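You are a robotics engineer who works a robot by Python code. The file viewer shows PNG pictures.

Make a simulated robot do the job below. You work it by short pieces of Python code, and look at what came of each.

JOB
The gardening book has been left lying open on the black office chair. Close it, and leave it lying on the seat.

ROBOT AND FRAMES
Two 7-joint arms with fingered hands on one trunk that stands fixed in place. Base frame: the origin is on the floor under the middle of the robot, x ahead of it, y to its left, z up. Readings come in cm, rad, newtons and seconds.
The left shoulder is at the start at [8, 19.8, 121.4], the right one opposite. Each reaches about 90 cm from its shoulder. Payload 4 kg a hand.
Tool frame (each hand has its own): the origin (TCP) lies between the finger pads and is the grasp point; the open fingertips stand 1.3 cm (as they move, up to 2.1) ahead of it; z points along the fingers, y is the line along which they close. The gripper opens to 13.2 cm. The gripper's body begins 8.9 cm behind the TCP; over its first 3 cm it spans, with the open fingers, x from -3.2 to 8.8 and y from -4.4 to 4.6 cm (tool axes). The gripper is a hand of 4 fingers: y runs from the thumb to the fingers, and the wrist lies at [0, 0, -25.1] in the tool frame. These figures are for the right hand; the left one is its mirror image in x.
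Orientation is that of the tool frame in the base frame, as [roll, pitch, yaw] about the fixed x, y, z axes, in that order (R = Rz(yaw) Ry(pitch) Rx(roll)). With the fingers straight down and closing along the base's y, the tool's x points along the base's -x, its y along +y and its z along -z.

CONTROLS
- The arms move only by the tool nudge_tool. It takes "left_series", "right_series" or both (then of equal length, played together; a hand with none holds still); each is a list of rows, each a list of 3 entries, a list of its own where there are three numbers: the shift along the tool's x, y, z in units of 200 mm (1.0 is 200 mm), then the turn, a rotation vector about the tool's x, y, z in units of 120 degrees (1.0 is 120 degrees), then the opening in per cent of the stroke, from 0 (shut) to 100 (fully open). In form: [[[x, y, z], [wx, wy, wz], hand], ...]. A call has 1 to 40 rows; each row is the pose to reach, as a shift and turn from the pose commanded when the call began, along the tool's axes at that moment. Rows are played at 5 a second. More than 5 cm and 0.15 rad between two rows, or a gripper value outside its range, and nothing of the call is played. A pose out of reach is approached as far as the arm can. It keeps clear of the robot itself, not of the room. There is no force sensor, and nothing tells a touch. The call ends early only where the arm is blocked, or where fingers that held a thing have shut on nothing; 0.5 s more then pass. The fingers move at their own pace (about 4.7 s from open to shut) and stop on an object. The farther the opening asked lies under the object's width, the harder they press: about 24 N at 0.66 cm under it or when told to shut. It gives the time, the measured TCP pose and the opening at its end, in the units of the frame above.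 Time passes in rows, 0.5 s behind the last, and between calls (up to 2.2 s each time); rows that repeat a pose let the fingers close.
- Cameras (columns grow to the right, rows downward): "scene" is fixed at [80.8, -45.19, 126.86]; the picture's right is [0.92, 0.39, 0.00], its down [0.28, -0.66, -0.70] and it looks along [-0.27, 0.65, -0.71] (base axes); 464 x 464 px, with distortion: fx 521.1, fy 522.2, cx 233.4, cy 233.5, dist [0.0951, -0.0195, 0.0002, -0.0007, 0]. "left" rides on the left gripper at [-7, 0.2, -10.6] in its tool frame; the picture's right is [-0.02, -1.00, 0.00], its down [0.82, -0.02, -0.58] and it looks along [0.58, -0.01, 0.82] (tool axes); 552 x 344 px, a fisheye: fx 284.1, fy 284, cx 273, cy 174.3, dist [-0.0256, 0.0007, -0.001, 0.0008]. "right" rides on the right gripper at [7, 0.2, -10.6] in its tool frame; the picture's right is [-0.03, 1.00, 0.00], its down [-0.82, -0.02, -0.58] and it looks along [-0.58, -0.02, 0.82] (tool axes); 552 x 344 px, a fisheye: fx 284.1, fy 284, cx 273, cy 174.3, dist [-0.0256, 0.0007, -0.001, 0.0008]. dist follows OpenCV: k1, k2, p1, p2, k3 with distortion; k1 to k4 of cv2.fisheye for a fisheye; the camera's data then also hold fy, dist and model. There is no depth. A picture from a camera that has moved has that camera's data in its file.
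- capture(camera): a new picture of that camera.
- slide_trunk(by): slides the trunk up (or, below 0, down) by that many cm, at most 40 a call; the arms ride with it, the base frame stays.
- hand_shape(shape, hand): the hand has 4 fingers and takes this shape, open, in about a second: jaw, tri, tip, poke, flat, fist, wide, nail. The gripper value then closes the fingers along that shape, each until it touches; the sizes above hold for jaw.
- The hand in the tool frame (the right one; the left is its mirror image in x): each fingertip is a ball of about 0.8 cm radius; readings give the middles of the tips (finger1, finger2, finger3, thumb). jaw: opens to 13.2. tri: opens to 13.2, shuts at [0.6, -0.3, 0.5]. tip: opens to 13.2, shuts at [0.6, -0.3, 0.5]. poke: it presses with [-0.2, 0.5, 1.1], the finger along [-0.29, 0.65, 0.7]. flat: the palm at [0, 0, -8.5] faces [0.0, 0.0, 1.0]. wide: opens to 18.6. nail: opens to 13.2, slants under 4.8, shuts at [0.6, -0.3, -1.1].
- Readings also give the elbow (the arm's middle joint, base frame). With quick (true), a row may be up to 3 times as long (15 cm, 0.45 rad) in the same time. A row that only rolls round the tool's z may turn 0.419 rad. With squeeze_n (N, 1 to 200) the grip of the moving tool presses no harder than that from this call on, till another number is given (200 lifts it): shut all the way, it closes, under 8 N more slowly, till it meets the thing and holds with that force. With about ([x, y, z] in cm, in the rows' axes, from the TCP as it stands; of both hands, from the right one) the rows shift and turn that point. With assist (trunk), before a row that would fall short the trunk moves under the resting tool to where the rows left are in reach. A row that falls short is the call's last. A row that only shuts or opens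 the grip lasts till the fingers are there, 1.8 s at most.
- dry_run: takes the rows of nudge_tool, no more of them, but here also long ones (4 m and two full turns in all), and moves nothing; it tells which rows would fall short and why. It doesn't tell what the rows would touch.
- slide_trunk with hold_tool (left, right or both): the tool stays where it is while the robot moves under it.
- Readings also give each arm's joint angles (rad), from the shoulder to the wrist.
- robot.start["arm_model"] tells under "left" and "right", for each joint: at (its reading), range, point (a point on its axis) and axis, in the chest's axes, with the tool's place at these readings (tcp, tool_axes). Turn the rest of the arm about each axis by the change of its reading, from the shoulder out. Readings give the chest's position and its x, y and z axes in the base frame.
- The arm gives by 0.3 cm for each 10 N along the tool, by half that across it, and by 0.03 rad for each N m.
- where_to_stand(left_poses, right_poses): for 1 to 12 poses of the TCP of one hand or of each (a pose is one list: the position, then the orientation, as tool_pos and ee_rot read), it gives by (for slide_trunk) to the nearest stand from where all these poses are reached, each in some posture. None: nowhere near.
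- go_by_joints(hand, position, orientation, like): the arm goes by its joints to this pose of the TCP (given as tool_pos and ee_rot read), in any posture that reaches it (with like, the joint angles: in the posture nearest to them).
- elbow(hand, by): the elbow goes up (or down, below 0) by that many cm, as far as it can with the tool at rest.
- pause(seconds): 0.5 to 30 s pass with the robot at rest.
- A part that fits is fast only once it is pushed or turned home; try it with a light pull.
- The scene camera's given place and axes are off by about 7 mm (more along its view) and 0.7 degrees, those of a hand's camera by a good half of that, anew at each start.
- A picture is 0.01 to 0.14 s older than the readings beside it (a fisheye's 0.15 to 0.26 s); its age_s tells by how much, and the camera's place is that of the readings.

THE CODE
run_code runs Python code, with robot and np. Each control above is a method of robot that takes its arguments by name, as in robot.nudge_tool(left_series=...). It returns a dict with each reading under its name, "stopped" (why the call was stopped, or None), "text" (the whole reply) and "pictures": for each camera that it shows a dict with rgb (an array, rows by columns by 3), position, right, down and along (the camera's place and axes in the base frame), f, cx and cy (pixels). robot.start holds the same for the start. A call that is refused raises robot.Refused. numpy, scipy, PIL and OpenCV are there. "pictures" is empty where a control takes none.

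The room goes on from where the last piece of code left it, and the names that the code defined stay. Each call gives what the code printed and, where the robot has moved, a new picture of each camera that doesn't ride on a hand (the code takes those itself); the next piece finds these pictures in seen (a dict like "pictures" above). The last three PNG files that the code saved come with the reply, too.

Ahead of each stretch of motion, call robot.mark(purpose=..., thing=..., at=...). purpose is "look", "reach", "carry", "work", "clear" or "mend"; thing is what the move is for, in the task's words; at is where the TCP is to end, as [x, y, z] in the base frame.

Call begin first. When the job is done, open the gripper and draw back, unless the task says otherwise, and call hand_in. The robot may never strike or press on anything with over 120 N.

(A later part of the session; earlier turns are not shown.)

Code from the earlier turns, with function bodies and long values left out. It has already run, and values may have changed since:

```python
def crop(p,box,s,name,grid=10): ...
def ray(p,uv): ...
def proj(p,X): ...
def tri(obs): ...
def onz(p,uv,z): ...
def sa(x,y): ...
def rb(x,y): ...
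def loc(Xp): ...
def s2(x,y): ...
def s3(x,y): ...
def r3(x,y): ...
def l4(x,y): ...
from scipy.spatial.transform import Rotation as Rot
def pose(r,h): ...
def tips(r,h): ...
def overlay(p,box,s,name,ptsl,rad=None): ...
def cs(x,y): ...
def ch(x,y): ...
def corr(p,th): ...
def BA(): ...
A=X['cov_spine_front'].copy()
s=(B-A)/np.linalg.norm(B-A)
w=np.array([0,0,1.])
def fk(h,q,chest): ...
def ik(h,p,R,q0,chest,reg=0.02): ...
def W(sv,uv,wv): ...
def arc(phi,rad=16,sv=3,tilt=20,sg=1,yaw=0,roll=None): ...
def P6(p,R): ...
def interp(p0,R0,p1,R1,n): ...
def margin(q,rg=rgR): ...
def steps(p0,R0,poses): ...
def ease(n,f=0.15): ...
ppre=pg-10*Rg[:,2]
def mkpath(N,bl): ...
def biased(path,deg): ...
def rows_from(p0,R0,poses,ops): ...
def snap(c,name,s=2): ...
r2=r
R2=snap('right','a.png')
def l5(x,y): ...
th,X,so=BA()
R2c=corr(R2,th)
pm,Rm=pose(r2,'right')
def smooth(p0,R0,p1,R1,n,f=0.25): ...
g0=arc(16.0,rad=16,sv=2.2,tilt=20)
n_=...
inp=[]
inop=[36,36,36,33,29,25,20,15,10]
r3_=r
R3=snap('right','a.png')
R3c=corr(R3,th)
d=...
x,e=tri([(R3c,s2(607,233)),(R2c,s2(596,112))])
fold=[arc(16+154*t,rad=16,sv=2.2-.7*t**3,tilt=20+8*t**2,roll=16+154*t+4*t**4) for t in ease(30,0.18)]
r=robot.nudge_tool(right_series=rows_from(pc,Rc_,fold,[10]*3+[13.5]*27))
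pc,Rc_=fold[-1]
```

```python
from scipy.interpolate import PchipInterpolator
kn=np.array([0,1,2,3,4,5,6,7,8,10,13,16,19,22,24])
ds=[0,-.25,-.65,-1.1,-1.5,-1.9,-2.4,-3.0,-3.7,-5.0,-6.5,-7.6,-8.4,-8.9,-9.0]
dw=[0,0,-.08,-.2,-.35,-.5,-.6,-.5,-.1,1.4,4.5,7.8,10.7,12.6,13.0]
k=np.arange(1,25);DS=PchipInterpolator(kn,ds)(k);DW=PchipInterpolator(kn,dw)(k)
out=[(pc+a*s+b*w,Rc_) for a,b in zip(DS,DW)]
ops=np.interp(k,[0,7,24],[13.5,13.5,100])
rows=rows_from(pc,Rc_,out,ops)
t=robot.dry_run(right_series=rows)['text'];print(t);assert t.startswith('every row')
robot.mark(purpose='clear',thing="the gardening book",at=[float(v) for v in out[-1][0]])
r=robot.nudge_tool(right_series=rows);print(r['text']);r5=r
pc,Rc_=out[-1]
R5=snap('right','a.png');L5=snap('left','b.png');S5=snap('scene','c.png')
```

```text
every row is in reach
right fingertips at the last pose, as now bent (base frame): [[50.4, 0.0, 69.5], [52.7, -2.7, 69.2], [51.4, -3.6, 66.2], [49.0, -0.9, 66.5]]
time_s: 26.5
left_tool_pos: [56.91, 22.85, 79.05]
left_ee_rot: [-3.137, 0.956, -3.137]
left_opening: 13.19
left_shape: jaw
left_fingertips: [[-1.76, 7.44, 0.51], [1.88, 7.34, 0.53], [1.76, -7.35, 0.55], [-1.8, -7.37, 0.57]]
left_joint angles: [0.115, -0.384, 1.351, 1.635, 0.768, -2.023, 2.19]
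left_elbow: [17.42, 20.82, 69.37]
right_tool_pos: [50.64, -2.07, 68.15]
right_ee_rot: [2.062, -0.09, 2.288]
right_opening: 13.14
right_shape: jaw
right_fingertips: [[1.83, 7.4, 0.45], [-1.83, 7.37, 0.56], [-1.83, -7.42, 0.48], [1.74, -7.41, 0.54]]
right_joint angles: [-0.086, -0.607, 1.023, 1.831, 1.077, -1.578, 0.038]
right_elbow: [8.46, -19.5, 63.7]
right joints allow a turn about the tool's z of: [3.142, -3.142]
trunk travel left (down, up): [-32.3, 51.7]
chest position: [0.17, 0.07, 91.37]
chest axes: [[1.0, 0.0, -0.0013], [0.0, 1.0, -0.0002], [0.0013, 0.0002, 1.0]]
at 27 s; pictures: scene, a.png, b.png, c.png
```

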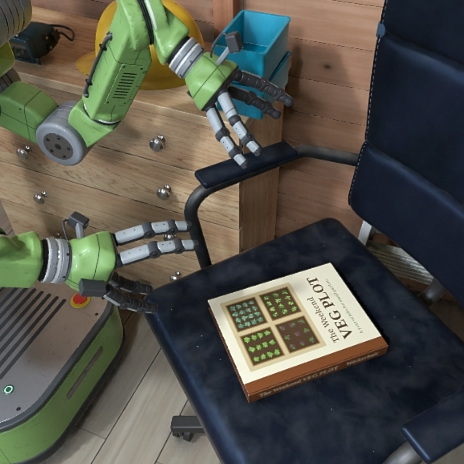

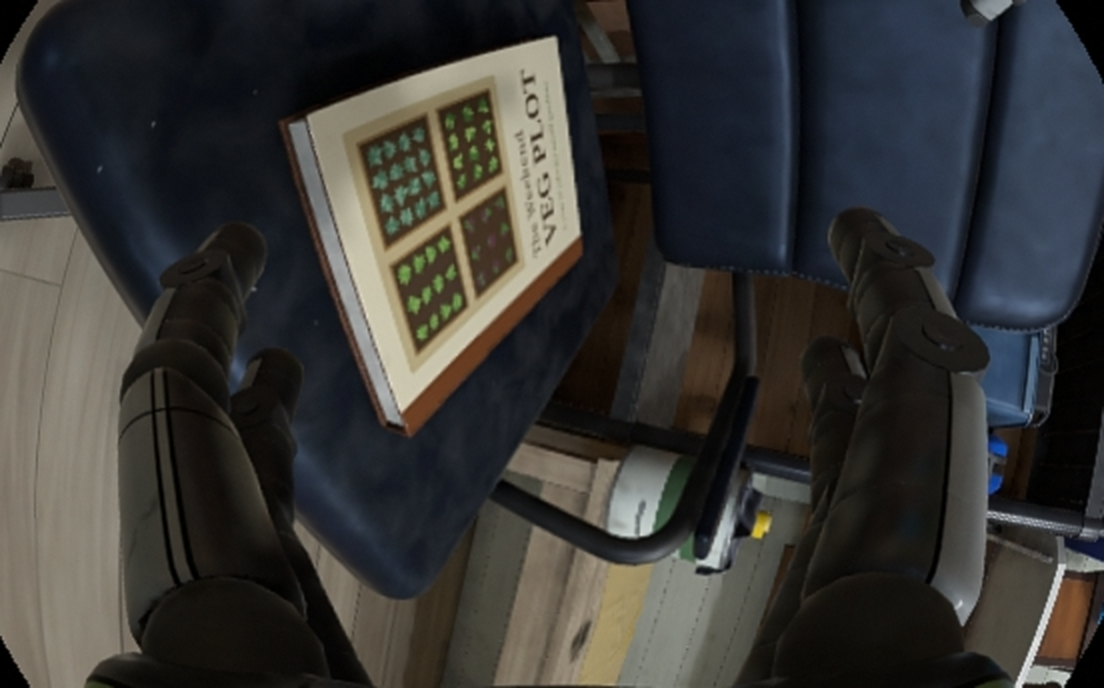

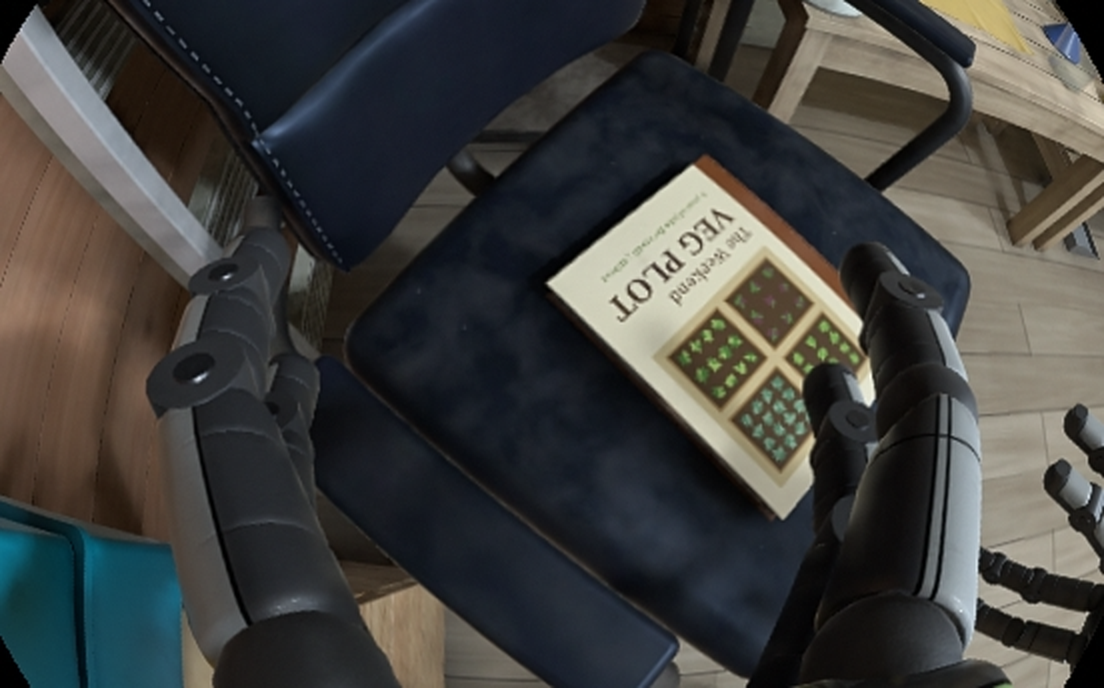

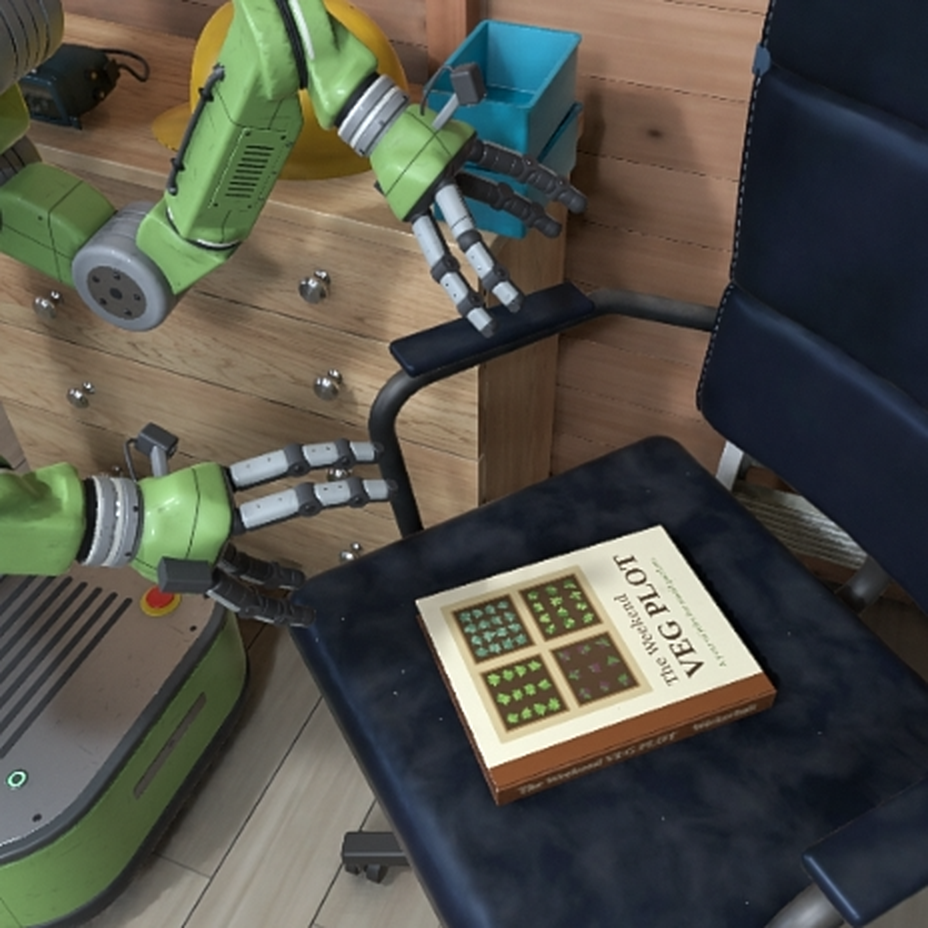

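```python
for nm,o in [('outer front',[(S5,s2(416,601)),(R5,s2(307,114)),(L5,s2(782,518))]),('outer back',[(S5,s2(660,525)),(R5,s2(556,37)),(L5,s2(546,283))]),('spine back',[(S5,s2(775,689)),(R5,s2(583,252)),(L5,s2(706,154))]),('spine front',[(S5,s2(498,789)),(R5,s2(411,436))])]:
    x,e=tri([(corr(p,th),uv) for p,uv in o]);print(nm,x,loc(x),e)
crop(R5,(120,40,240,230),5,'a.png')
```

```text
outer front [53.18  5.68 52.43] [ -0.25 -19.56   0.13] [0.03, 0.03, 0.05]
outer back [71.02 22.89 52.5 ] [ 24.53 -19.53   0.2 ] [0.07, 0.17, 0.13]
spine back [84.53  8.85 52.62] [24.48 -0.05  0.32] [0.09, 0.03, 0.07]
spine front [66.77 -8.43 52.65] [-0.3   0.03  0.35] [0.08, 0.08]
at 27 s; pictures: a.png
```

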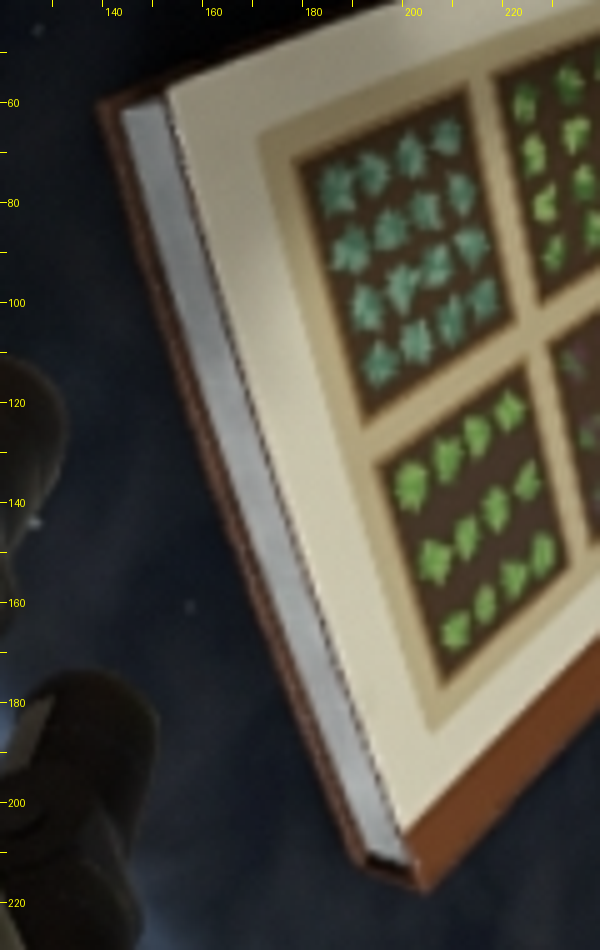

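Request:
hand_in()

```text
Handed in.
```

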